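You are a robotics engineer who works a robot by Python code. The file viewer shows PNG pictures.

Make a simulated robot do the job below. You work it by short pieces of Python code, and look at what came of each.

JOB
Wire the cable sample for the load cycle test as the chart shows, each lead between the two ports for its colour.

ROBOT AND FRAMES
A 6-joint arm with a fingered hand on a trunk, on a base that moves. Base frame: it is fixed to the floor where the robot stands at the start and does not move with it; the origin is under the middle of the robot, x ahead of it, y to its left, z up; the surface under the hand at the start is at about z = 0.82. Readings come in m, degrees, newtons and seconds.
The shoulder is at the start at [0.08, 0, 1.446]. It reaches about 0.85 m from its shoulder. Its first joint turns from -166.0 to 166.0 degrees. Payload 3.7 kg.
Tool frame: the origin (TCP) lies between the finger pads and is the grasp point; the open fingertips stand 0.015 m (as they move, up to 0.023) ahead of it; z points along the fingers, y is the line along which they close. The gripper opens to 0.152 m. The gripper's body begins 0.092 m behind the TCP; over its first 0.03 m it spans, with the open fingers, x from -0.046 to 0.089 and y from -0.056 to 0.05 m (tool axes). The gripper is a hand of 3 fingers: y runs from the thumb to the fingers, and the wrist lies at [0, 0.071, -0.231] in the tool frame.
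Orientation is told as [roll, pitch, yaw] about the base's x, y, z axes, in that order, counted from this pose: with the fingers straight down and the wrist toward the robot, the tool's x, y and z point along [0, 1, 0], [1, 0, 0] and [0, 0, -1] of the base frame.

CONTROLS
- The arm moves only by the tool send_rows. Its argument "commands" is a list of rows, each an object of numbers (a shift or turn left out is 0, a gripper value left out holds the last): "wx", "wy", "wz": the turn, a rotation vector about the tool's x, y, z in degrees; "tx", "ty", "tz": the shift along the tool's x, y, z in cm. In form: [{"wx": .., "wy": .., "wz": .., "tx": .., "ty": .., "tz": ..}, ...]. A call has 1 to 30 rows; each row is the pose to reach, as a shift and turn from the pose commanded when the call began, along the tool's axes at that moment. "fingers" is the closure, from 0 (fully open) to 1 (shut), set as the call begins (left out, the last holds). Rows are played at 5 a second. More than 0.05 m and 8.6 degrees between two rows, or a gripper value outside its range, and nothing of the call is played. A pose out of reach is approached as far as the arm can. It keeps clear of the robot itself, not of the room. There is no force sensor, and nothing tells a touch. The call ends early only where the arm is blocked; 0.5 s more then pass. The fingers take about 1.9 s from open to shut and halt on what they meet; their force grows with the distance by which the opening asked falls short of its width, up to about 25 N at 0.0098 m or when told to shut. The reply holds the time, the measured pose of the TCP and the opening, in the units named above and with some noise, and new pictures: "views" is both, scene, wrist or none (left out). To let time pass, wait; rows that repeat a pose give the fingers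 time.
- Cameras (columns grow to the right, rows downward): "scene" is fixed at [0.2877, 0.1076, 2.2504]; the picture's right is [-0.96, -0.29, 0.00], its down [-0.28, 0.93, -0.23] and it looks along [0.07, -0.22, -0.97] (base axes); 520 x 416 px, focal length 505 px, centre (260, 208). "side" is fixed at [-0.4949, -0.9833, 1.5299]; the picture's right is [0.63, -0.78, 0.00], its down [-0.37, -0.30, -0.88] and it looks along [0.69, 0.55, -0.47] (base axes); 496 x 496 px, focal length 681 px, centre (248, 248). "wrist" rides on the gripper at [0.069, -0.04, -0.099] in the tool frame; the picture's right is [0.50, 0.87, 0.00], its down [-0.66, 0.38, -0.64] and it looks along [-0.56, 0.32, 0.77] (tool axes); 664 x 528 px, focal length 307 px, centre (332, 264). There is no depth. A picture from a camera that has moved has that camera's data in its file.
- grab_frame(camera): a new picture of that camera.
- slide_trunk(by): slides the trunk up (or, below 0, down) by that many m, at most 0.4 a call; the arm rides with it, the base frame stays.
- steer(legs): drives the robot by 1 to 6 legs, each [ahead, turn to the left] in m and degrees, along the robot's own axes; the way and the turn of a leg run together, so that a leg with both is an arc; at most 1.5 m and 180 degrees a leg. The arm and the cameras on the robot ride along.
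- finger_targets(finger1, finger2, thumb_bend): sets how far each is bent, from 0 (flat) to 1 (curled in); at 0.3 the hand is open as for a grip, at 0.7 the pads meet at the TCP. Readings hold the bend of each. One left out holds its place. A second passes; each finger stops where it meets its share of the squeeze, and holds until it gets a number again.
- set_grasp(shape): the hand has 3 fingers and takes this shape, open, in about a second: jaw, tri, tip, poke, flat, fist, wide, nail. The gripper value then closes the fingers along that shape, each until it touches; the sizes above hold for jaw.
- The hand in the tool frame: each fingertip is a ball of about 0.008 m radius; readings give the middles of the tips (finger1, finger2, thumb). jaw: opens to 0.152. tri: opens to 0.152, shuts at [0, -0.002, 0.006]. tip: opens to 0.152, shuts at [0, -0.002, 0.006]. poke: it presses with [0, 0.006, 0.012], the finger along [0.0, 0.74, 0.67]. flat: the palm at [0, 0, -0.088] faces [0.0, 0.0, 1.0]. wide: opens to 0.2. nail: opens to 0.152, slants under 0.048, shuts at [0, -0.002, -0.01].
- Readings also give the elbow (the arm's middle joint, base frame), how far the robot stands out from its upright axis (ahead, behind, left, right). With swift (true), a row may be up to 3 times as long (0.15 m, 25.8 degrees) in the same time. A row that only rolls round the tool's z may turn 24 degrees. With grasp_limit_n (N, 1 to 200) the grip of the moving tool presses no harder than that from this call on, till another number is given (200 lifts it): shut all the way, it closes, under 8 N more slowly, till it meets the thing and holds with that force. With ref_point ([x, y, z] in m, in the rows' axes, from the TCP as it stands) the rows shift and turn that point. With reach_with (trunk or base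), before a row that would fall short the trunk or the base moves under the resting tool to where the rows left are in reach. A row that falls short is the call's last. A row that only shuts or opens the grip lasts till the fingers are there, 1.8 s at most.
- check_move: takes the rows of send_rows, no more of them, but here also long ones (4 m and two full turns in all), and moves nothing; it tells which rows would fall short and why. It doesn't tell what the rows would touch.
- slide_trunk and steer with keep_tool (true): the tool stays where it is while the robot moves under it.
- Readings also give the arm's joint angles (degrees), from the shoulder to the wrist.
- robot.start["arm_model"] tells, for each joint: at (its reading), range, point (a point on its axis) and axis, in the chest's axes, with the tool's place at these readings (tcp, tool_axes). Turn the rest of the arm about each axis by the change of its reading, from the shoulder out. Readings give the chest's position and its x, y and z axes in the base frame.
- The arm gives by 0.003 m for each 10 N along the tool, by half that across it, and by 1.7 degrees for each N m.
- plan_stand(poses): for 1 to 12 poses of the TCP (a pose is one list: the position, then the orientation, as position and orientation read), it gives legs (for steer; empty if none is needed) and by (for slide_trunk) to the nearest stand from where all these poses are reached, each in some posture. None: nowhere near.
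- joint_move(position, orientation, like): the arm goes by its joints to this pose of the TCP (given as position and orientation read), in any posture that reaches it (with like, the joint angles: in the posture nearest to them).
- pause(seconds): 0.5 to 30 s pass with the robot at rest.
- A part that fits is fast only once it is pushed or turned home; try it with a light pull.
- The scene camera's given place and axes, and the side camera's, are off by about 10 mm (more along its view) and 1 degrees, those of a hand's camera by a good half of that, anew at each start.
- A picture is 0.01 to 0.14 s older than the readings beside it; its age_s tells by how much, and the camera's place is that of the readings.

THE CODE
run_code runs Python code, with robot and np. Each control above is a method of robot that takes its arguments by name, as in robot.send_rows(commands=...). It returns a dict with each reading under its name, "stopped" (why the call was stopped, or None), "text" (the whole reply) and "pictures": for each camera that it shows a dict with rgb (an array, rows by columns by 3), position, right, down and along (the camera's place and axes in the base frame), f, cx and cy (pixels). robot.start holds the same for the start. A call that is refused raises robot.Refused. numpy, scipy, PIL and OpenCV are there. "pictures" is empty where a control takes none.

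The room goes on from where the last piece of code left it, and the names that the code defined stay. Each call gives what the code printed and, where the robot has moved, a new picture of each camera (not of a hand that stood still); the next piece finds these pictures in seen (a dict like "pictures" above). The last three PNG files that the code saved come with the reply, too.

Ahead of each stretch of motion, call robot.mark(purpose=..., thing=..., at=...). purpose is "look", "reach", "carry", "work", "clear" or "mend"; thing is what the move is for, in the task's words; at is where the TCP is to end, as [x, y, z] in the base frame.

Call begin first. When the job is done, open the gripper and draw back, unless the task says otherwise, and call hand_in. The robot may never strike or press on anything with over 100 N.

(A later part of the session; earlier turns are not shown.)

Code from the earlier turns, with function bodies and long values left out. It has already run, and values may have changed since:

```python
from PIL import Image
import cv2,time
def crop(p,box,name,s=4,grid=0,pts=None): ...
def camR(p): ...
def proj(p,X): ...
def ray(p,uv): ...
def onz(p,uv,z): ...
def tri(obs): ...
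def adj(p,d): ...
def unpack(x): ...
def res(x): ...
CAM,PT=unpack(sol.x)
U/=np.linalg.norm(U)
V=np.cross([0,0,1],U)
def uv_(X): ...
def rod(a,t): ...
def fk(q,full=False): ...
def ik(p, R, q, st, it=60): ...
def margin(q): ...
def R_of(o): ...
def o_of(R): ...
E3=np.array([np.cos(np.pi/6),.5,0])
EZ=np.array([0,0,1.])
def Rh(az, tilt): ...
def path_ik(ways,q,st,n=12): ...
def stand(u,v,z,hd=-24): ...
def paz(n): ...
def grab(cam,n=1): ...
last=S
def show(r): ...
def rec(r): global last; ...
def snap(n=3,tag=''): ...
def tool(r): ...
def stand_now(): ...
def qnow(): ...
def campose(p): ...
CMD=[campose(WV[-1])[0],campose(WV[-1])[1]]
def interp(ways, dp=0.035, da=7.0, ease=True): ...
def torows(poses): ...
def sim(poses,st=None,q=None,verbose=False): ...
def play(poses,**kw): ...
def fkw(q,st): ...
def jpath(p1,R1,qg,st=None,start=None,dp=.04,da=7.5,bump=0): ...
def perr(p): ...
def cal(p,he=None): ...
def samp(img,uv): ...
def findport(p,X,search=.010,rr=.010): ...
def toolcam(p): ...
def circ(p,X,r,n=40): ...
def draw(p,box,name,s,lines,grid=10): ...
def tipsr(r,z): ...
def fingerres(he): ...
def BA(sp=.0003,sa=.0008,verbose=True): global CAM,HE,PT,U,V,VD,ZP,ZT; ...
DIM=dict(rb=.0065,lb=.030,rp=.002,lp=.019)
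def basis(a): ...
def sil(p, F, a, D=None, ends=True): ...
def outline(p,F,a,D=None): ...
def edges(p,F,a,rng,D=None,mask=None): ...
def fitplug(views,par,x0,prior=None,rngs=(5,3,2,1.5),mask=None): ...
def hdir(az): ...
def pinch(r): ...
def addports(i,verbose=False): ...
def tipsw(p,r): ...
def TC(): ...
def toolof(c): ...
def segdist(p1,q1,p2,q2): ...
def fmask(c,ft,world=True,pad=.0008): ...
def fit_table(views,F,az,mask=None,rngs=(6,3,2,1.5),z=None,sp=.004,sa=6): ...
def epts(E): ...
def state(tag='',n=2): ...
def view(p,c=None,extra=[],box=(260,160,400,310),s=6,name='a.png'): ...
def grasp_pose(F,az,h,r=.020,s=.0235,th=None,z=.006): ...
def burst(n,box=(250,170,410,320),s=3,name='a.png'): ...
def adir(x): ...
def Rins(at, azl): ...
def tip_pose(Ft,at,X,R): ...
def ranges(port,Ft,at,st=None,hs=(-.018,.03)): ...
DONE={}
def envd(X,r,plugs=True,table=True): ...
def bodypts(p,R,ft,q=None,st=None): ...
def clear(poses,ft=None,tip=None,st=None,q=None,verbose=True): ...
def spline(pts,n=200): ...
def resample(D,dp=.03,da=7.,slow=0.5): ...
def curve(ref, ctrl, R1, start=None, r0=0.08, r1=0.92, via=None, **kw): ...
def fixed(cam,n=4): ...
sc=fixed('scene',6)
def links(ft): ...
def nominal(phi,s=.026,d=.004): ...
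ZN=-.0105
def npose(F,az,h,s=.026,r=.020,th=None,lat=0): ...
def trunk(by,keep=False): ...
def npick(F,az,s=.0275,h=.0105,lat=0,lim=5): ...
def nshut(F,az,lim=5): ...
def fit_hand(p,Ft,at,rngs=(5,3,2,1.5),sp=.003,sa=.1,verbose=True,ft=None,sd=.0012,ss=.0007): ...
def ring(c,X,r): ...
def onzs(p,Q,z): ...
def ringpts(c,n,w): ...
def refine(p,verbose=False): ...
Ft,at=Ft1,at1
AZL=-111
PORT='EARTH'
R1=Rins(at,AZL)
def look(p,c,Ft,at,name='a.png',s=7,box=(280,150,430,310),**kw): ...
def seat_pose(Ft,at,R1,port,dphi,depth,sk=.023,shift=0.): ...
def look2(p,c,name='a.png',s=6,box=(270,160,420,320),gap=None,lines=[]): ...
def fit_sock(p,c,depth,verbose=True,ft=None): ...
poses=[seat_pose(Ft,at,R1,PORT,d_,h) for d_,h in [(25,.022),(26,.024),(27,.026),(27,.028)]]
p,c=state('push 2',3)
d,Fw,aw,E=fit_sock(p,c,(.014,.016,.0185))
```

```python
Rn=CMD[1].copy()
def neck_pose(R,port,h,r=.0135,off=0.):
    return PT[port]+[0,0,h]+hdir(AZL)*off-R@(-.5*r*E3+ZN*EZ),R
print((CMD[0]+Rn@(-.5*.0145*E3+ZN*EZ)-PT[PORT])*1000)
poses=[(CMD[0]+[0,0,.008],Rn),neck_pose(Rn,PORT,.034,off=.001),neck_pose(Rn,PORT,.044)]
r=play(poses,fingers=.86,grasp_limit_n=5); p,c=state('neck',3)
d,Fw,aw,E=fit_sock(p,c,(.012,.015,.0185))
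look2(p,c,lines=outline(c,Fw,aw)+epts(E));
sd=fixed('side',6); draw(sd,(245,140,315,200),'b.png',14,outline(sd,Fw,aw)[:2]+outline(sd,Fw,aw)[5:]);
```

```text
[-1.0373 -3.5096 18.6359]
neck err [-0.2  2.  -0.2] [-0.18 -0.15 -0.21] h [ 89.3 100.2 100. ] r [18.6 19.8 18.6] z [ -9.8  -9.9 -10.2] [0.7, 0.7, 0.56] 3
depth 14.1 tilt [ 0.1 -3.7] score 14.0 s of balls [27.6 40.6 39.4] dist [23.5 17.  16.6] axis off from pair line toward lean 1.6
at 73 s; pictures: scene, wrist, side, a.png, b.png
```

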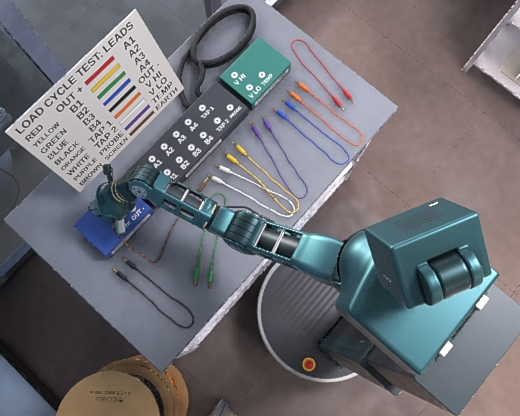

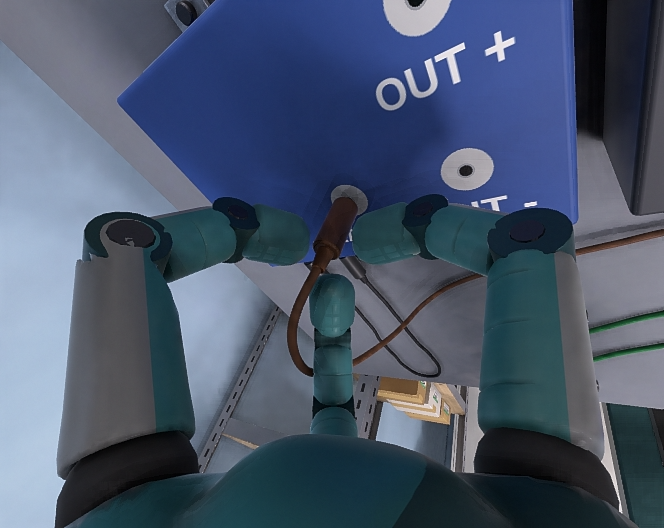

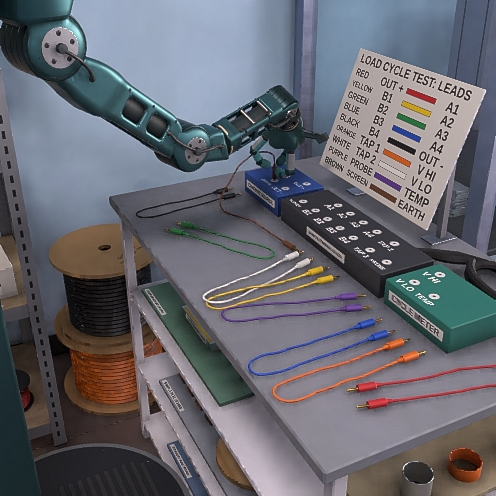

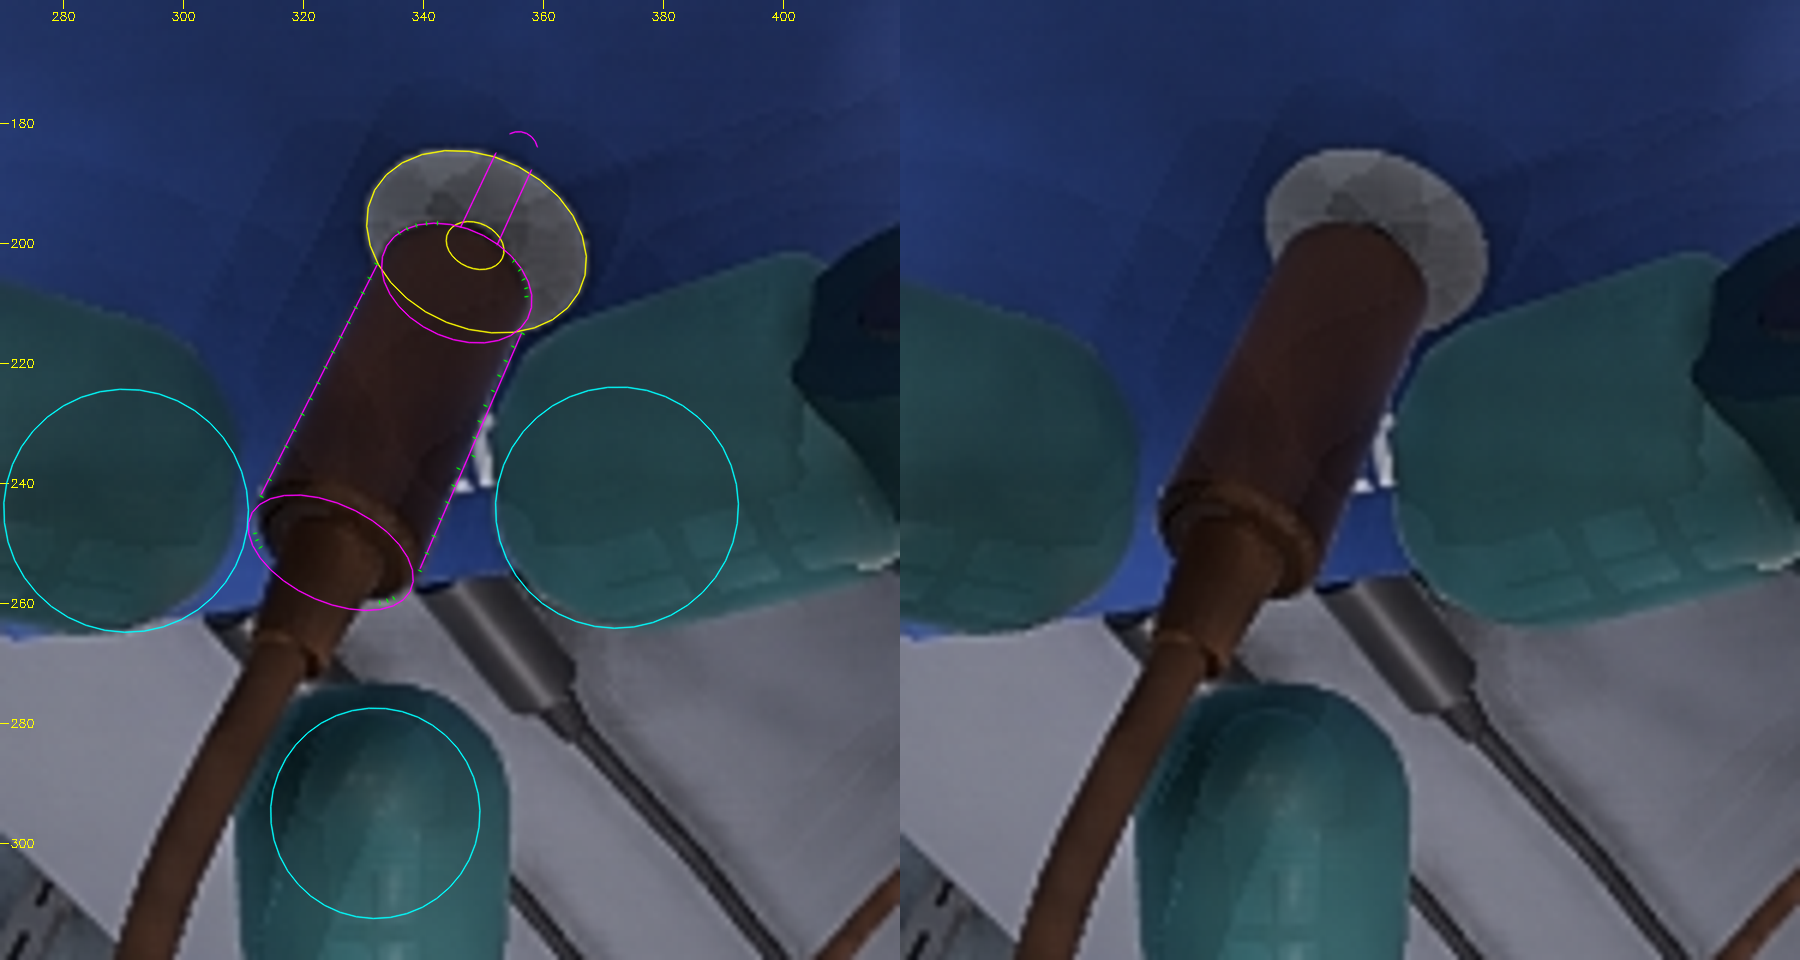

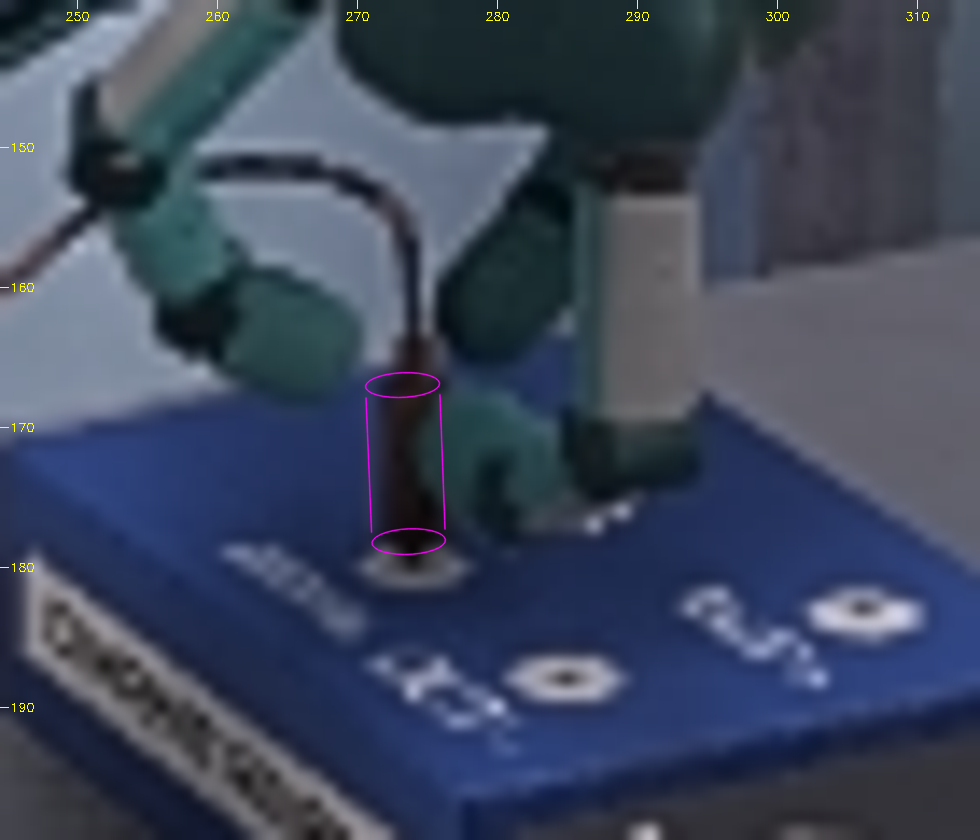

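```python
print(np.array(last['position'])-CMD[0], campose(p)[0]-CMD[0])
def fit_sock(p,c,depth,verbose=True,ft=None,st=.015):
    ft=last['fingertips'] if ft is None else ft; H=PT[PORT]+[0,0,-.003]
    def par(x):
        a=np.array([x[0],x[1],-1.]);a/=np.linalg.norm(a); return H-a*(DIM['lp']-x[2]+.003),a
    fm=fmask(c,ft,pad=.0003); mask=lambda P,uv: P[2]<ZP+.0002 or fm(P,uv)
    best=None
    for d0 in depth:
        x0=np.array([0,0,d0]); x,s,E=fitplug([c],par,x0,prior=lambda x:np.r_[np.repeat(x[:2],4)/st/2,(x[2]-d0)/.005],rngs=(4,3,2,1.5),mask=mask)
        sc_=sum(1 for (e,f) in zip(E[0],s.fun) if abs(f)<1.5 and e[3]>=3)+.2*(np.abs(s.fun)<1.5).sum()
        if best is None or sc_>best[0]: best=(sc_,x,E)
    sc_,x,E=best; F,a=par(x); t,R=toolof(c); fw=np.array(ft)@R.T+t
    if verbose: print('depth',round(x[2]*1000,1),'tilt',np.degrees(x[:2]).round(1),'score',round(sc_,1),'s of balls',((F-fw)@a*1000).round(1),'dist',(np.linalg.norm(np.cross(fw-F,a),axis=1)*1000).round(1),'axis off pair line',round(1000*((F-a*((F-fw[1:].mean(0))@a))-fw[1:].mean(0))@hdir(AZL),1))
    return x[2],F,a,E
fit_sock(p,c,(.012,.015,.0185))
poses=[neck_pose(Rn,PORT,h) for h in (.044,.044,.041,.038,.035,.032,.030)]
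r=play(poses,fingers=.935,grasp_limit_n=8); p,c=state('neck push',3)
d,Fw,aw,E=fit_sock(p,c,(.012,.015,.0185))
look2(p,c,lines=outline(c,Fw,aw)+epts(E));
sd=fixed('side',6); draw(sd,(245,140,315,200),'b.png',14,[]);
```

```text
[ 0.0015  0.001  -0.0008] [ 0.0008  0.0013 -0.0014]
depth 13.4 tilt [-0.7 -1.1] score 17.0 s of balls [27.8 39.3 39.2] dist [22.3 18.8 15.3] axis off pair line 3.4
neck push err [0.8 1.7 0.8] [-0.04 -0.18 -0.17] h [78.9 86.  84.2] r [12.8 15.  14. ] z [-10.3  -9.3  -8.2] [0.73, 0.72, 0.59] 2
depth 14.4 tilt [0.9 0.2] score 12.0 s of balls [19.1 26.1 24. ] dist [15.8 12.8 13.1] axis off pair line 3.4
at 76 s; pictures: scene, wrist, side, a.png, b.png
```

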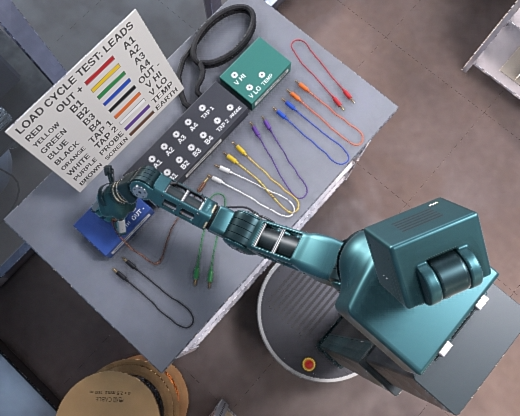

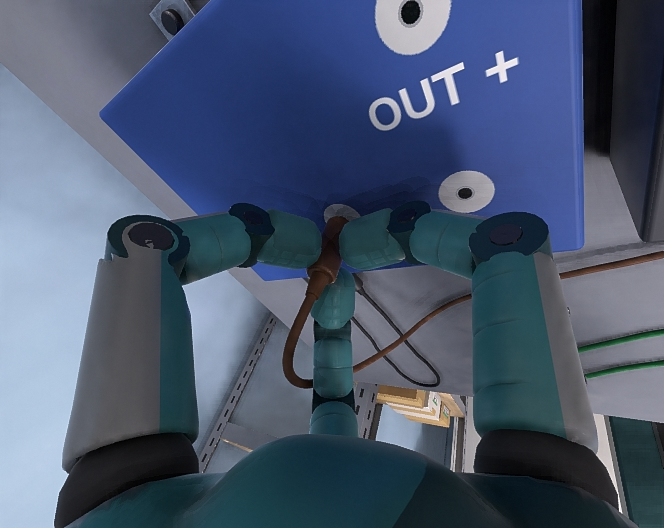

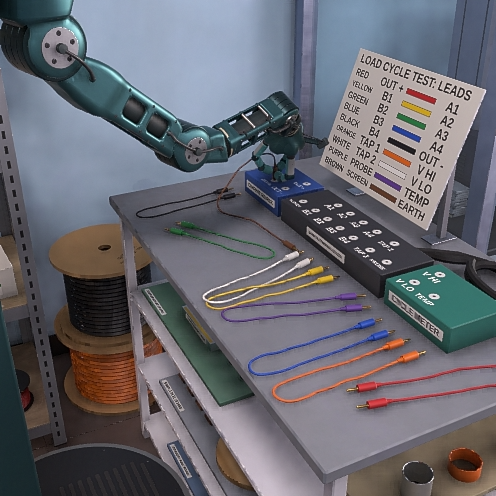

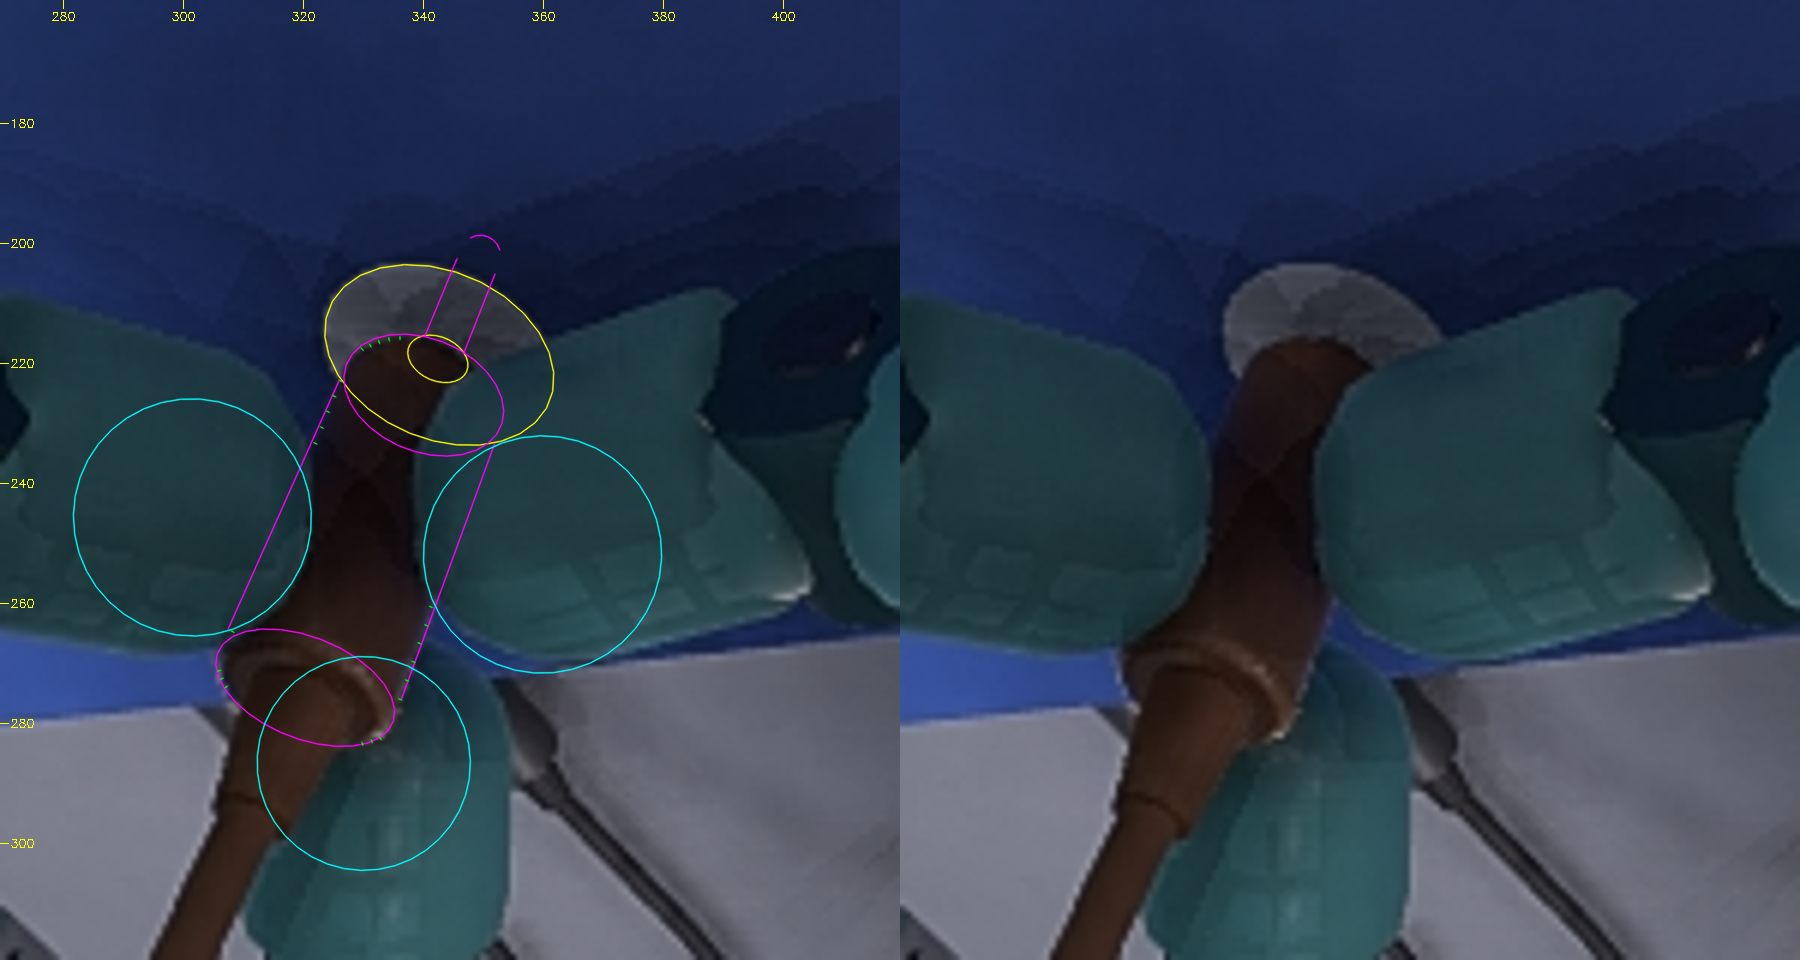

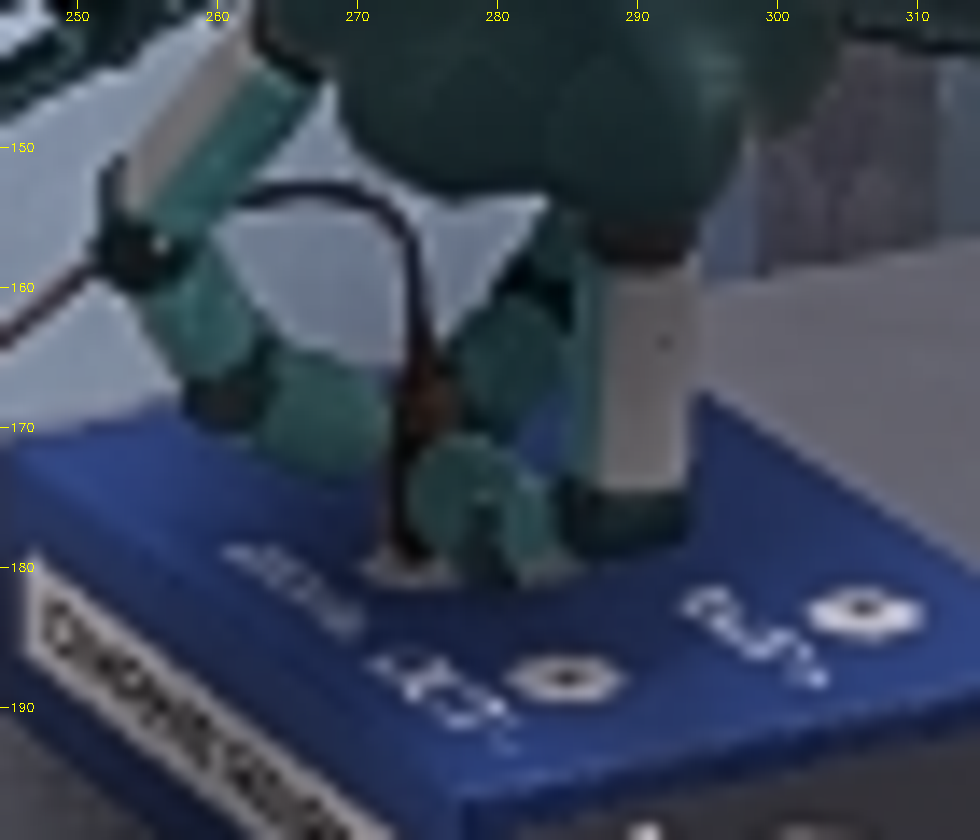

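```python
poses=[neck_pose(Rn,PORT,h) for h in (.030,.030,.030,.027,.024,.022,.020)]
r=play(poses,fingers=1.0,grasp_limit_n=25); p,c=state('full push',3)
d,Fw,aw,E=fit_sock(p,c,(.012,.015,.0185))
look2(p,c,lines=outline(c,Fw,aw)+epts(E));
sd=fixed('side',6); draw(sd,(245,140,315,200),'b.png',14,[]);
```

```text
full push err [0.2 0.5 8.2] [-0.09 -0.41 -0.25] h [78.5 83.2 82.4] r [ 9.8 13.8 12.7] z [-11.5  -9.9  -9.3] [0.74, 0.73, 0.6] 2
depth 14.8 tilt [1.5 0.3] score 10.6 s of balls [19.1 23.9 22.5] dist [14.8 11.8 11.9] axis off pair line 0.6
at 78 s; pictures: scene, wrist, side, a.png, b.png
```

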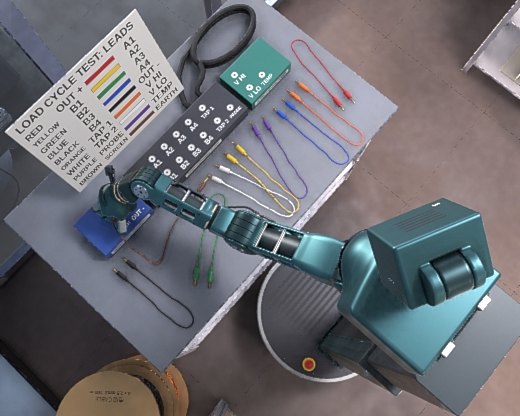

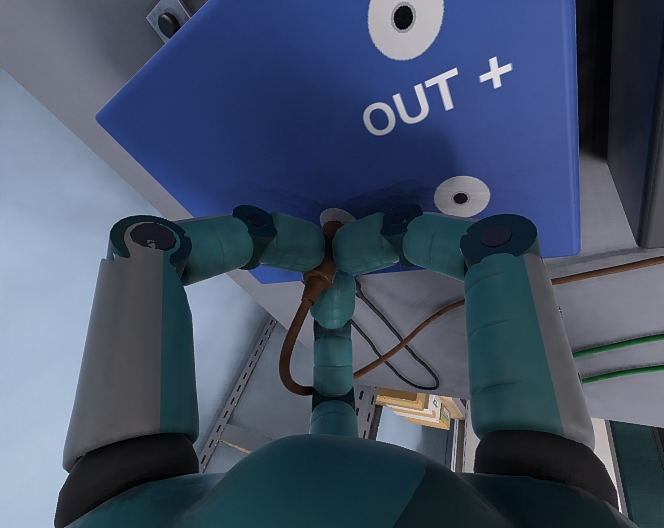

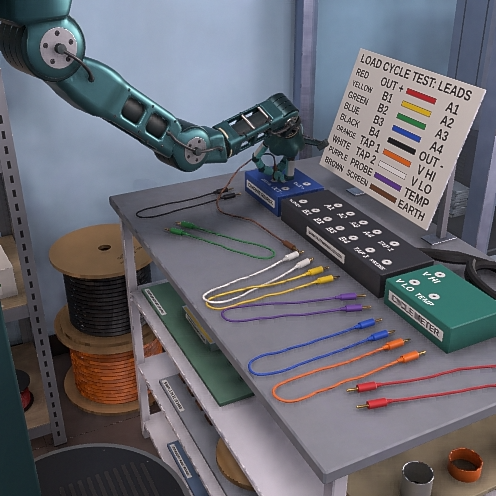

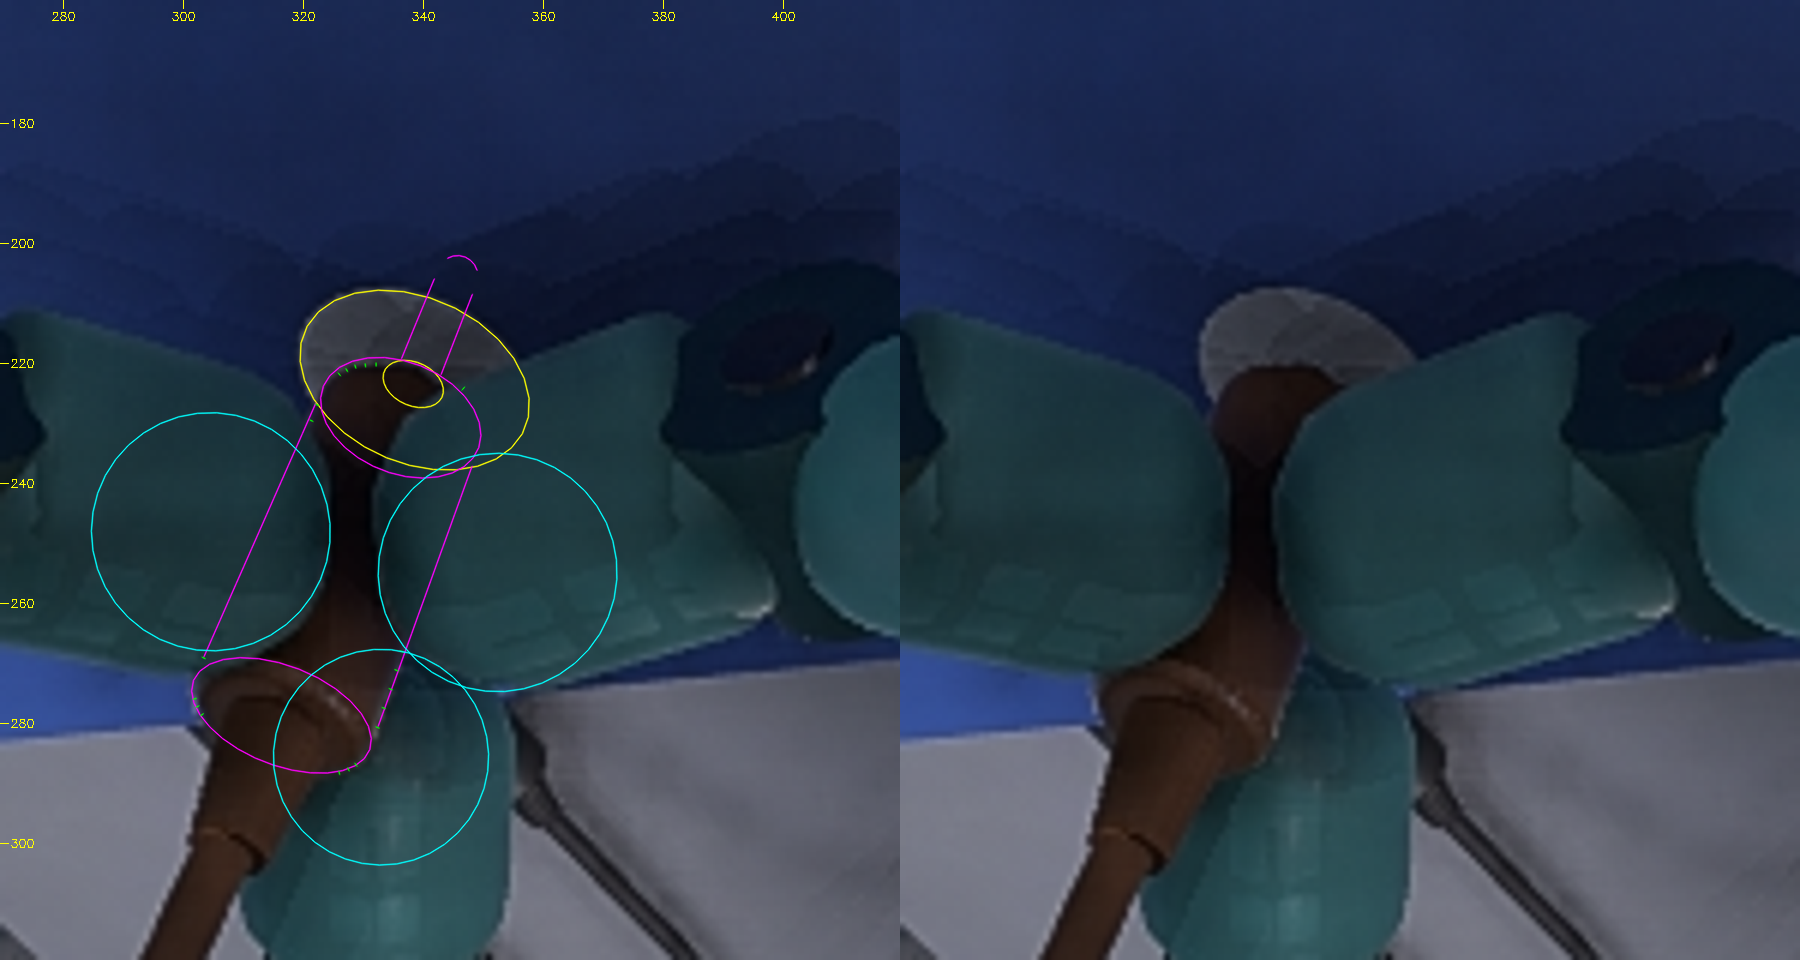

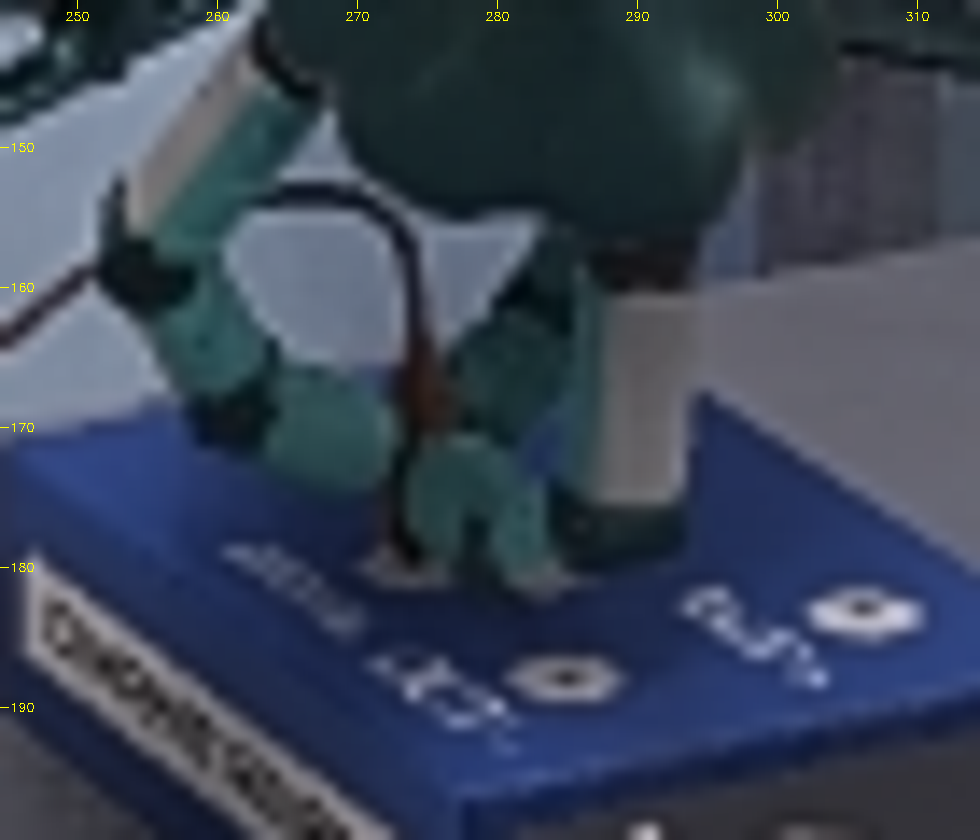

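```python
poses=[neck_pose(Rn,PORT,h) for h in (.025,.028,.028,.031,.034,.036)]
r=play(poses,grasp_limit_n=2); p,c=state('pull',3)
d,Fw,aw,E=fit_sock(p,c,(.008,.012,.015))
look2(p,c,lines=outline(c,Fw,aw)+epts(E));
```

```text
pull err [-0.1  0.9 -3.9] [-0.12  0.17 -0.14] h [80.5 87.1 85.1] r [10.5 14.8 14. ] z [-9.7 -9.1 -7.7] [0.74, 0.72, 0.6] 2
depth 13.6 tilt [0.1 0.4] score 11.8 s of balls [19.8 26.3 24.3] dist [14.6 13.2 11.9] axis off pair line 2.6
at 79 s; pictures: scene, wrist, side, a.png
```

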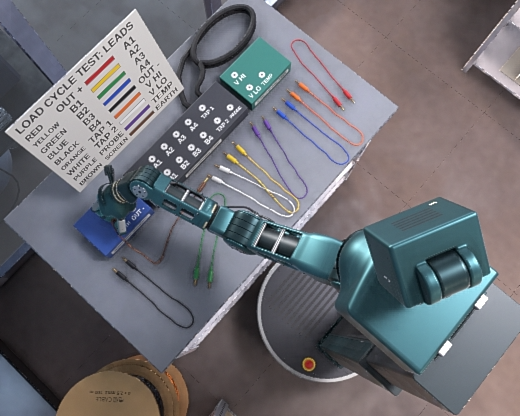

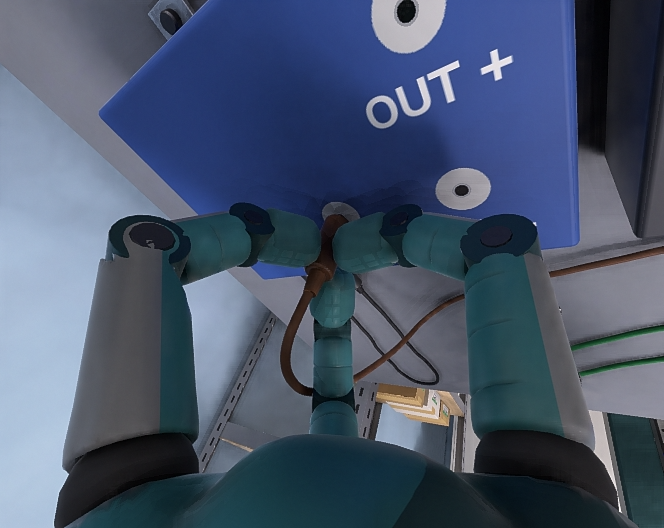

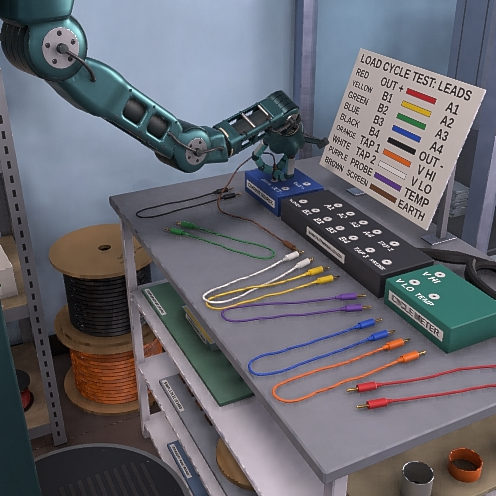

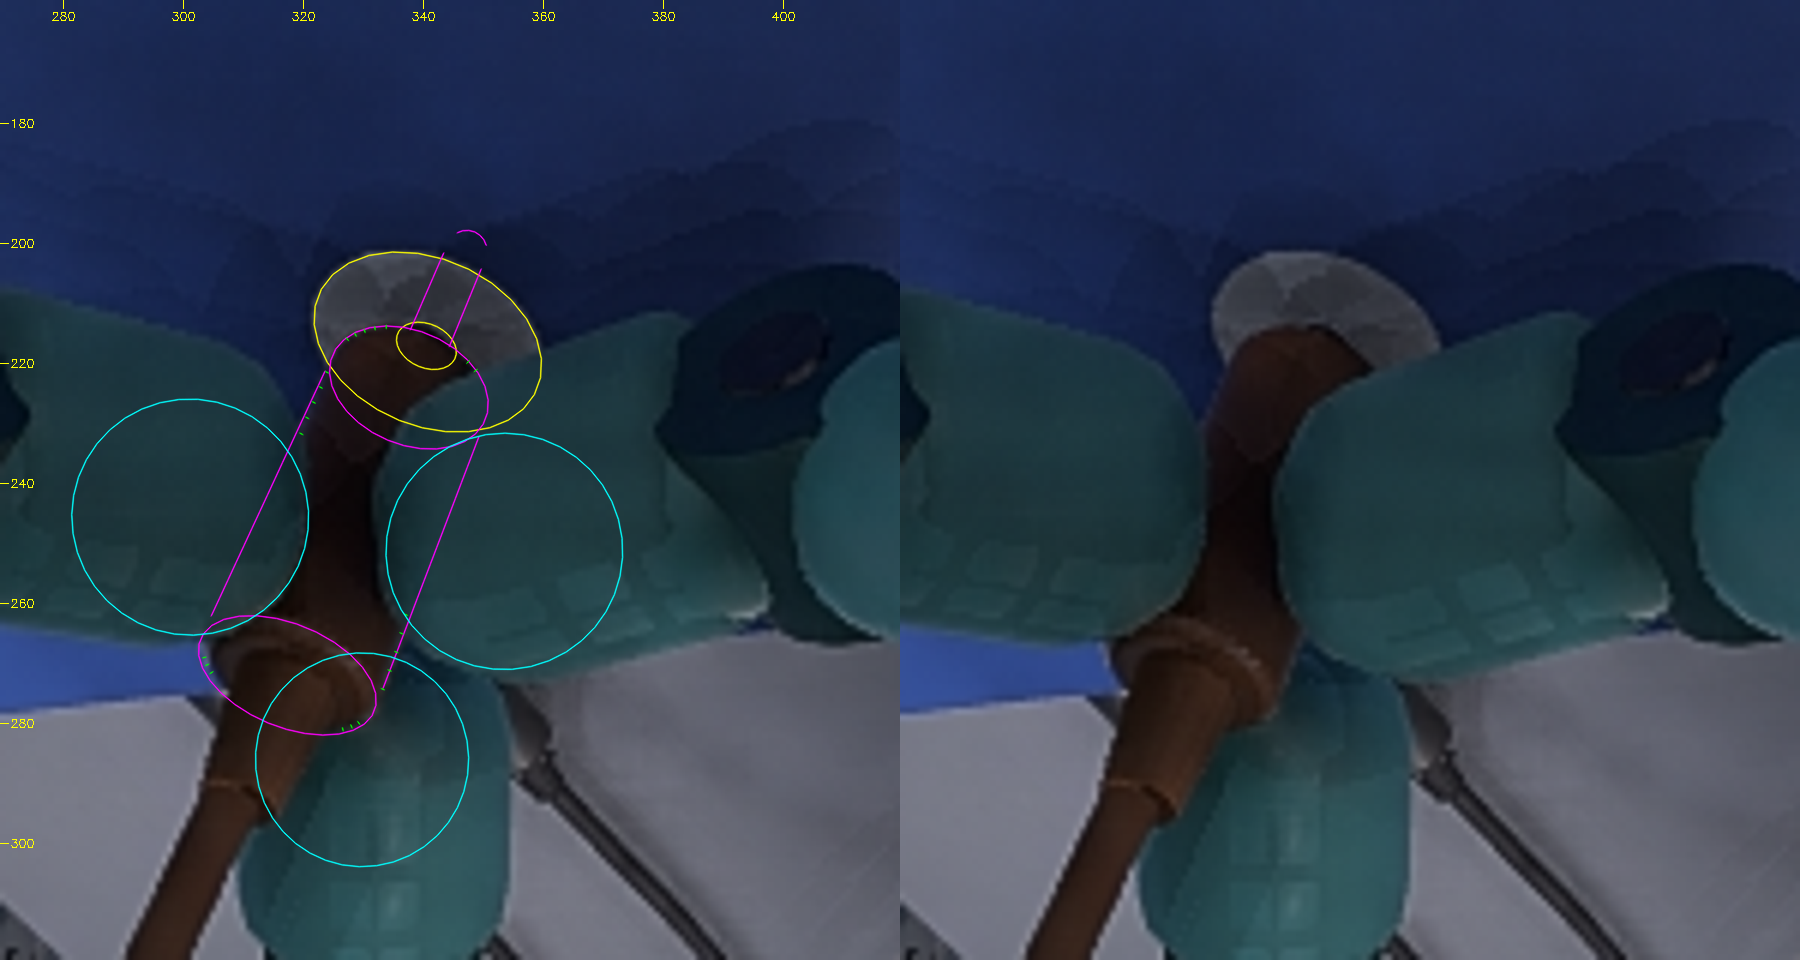

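```python
DONE['EARTH']='brown'
def topmap(c,ur,vr,z=None,res=.0005,grid=True):
    z=ZT if z is None else z; us=np.arange(ur[0],ur[1],res); vs=np.arange(vr[1],vr[0],-res); A,B=np.meshgrid(us,vs)
    W=PT['B1']*[1,1,0]+A.reshape(-1,1)*U+B.reshape(-1,1)*V+[0,0,z]; q=proj(c,W)-.5
    im=cv2.remap(np.clip(c['rgb'],0,255).astype(np.uint8),q[:,0].reshape(A.shape).astype(np.float32),q[:,1].reshape(A.shape).astype(np.float32),cv2.INTER_CUBIC)
    if grid:
        st=.05 if res>.0004 else .02
        for u in np.arange(np.ceil(ur[0]/st)*st,ur[1],st):
            x=int((u-ur[0])/res); cv2.line(im,(x,0),(x,8),(255,255,0),1); cv2.putText(im,'%d'%round(u*1000),(x-12,20),0,.4,(255,255,0),1)
        for v in np.arange(np.ceil(vr[0]/st)*st,vr[1],st):
            y=int((vr[1]-v)/res); cv2.line(im,(0,y),(8,y),(255,255,0),1); cv2.putText(im,'%d'%round(v*1000),(10,y+4),0,.4,(255,255,0),1)
    return im
def W_(u,v,z=None): return PT['B1']*[1,1,0]+U*u+V*v+[0,0,ZT if z is None else z]
def maps(ur,vr,res=.0004,name='a.png',z=None,stack='h'):
    global sc,sd
    sd=fixed('side',5); sc=fixed('scene',5); L=[topmap(k,ur,vr,z,res) for k in (sc,sd)]
    Image.fromarray(np.hstack(L) if stack=='h' else np.vstack(L)).save(name)
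maps((-.15,.2),(-.25,0))
```

```text
at 79 s; pictures: a.png
```

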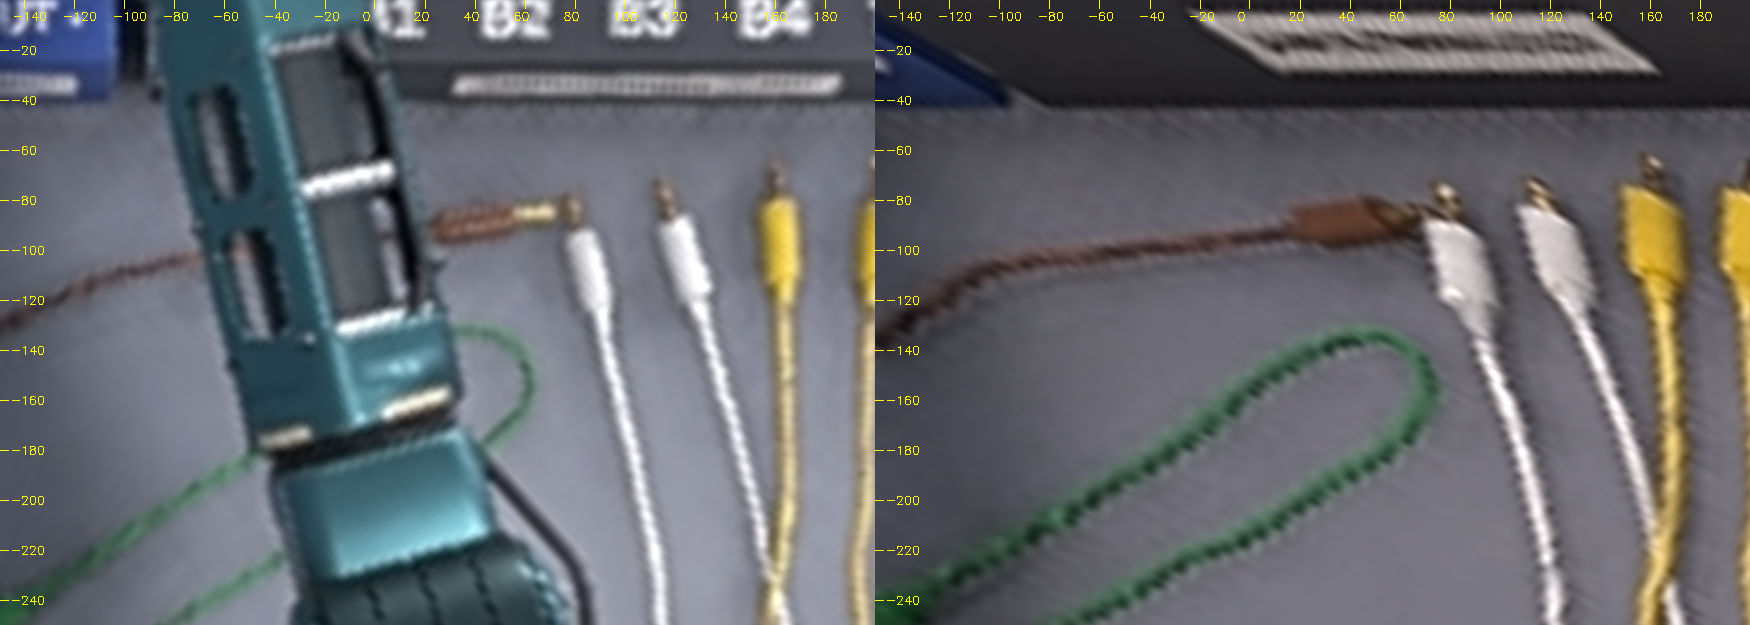

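```python
def azof(du,dv): d=U*du+V*dv; return np.degrees(np.arctan2(d[1],d[0]))
ftO=tipsr(.020,ZN)
BOX=[(-.088,.304,-.0368,.086),(-.281,-.104,-.041,.088),(.317,.491,-.040,.089)]
Fg=W_(.055,-.087); azg=azof(50,6); print(azg)
for a_ in (azg,azg+8,azg+14):
    clear([npose(Fg-hdir(azg)*.026+hdir(a_)*.026,a_,.011)],ft=ftO,q=np.array([0,30,80,0,-80,130.]))
def retreat_pts(ref):
    t0=CMD[0]+CMD[1]@ref; z=CMD[1]@EZ
    return [t0+[0,0,.02],t0+[0,0,.04]-z*.035]
def approach(F,az,h=.045,back=.008,extra=[],ret=True,via=None,**kw):
    g=npose(F-hdir(az)*back,az,h); ref=ZN*EZ; t1=g[0]+g[1]@ref
    ctrl=(retreat_pts(ref) if ret else [])+extra+[t1+[0,0,.05],t1]
    return curve(ref,ctrl,g[1],r0=kw.pop('r0',.2 if ret else 0),r1=.95,dp=.035,da=7.8,via=via,**kw)
aH=azg+12; FH=Fg-hdir(azg)*.026+hdir(aH)*.026
poses=approach(FH,aH,h=.05,back=.0,extra=[W_(-.08,-.09,.96)]); o,b=clear(poses,ft=ftO); print(o.round())
```

```text
-107.34109173692369
rows 1 ik err 0.0 margin 22.2 at 0 maxdq 0 | [('f3', 'box', -7, 0), ('f2', 'table', -2, 0), ('f3', 'table', -2, 0), ('f1', 'table', 20, 0), ('palm', 'box', 27, 0), ('f1', 'box', 39, 0), ('cam', 'box', 51, 0)]
rows 1 ik err 0.0 margin 31.3 at 0 maxdq 0 | [('f2', 'table', -2, 0), ('f3', 'table', -2, 0), ('f3', 'box', -1, 0), ('f1', 'table', 20, 0), ('palm', 'box', 33, 0), ('f1', 'box', 34, 0), ('cam', 'box', 51, 0)]
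rows 1 ik err 0.0 margin 38.4 at 0 maxdq 0 | [('f2', 'table', -2, 0), ('f3', 'table', -2, 0), ('f3', 'box', 5, 0), ('f1', 'table', 20, 0), ('f1', 'box', 30, 0), ('palm', 'box', 37, 0), ('cam', 'box', 51, 0)]
rows 12 ik err 0.0 margin 2.6 at 1 maxdq 6.7 | [('f3', 'box', 7, 11), ('f3', 'plug EARTH', 10, 0), ('f2', 'plug EARTH', 11, 0), ('f1', 'plug EARTH', 12, 0), ('f1', 'box', 29, 0), ('f2', 'table', 37, 11), ('f3', 'table', 37, 11)]
[[-15.  42.  63.  30. -61. 167.   0.   5.]
 [-15.  42.  70.  27. -67. 169.   0.   3.]
 [-16.  42.  75.  21. -74. 169.   0.   3.]
 [-17.  41.  80.  16. -80. 166.   0.   6.]
 [-18.  38.  87.  11. -86. 163.   0.   9.]
 [-19.  35.  93.   7. -90. 158.   0.  14.]
 [-19.  32.  97.   3. -93. 154.   0.  18.]
 [-18.  29. 100.   0. -93. 148.   0.  22.]
 [-17.  25. 102.  -3. -92. 142.   0.  23.]
 [-16.  22. 102.  -7. -89. 137.   0.  26.]
 [-16.  19.  99. -10. -82. 134.   0.  33.]
 [-16.  18.  97. -10. -80. 134.   0.  35.]]
at 79 s; pictures: none, as the robot has not moved
```

```python
def mark(purpose,thing,at): robot.mark(purpose=purpose,thing=thing,at=[round(float(x),4) for x in at])
def hoverfit(Fg,azg,name='a.png',rngs=(10,5,3,2,1.5),box=(200,140,440,340)):
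    p,c=state('hover',3)
    F,az,s,E=fit_table([c],Fg,azg,mask=fmask(c,last['fingertips'],pad=.0003),rngs=rngs,sp=.006,sa=8); print('plug',F,uv_(F),round(az,1),'n',len(E[0]),'good',(np.abs(s.fun)<1.2).sum(),'moved',((F-Fg)*1000).round(1))
    view(p,extra=outline(c,F,hdir(az))+epts(E),box=box,s=5,name=name); return F,az
def release_go(poses,thing,nxt,k=3):
    mark('clear',thing,poses[k][0])
    hold=[(CMD[0].copy(),CMD[1].copy())]
    mark('reach',nxt,poses[-1][0])
    return play(hold+poses,fingers=.84,grasp_limit_n=200)
poses=approach(FH,aH,h=.05,back=.0,extra=[W_(-.08,-.09,.96)])
mark('clear','brown lead, first plug',poses[2][0])
r=play(poses[:3],fingers=.84,grasp_limit_n=200); p,c=state('released',2); d,Fw,aw,E=fit_sock(p,c,(.012,.015)); look2(p,c,lines=outline(c,Fw,aw),name='b.png',box=(280,130,430,290),s=4)
mark('reach','brown lead, second plug',poses[-1][0])
r=play(poses[3:]); F,az=hoverfit(Fg,azg)
```

```text
released err [-0.1  1.4  0.7] [ 0.05 -0.05 -0.33] h [139.9 145.3 146. ] r [19.6 20.  20.2] z [-10.4  -9.4  -9.6] [0.7, 0.7, 0.55] 3
depth 13.3 tilt [-1.2 -0.1] score 19.0 s of balls [78.1 83.5 84.8] dist [50.9 39.4 18.7] axis off pair line -18.9
hover err [-0.2  0.7  0.2] [-0.08 -0.14  0.09] h [67.9 49.2 49.4] r [19.6 20.  20.2] z [-10.4  -9.4  -9.6] [0.7, 0.7, 0.55] 3
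plug [ 0.5668 -0.2289  0.8268] [ 0.0539 -0.087 ] -105.8 n 42 good 44 moved [0.4 1.  0. ]
at 82 s; pictures: scene, wrist, side, b.png, a.png
```

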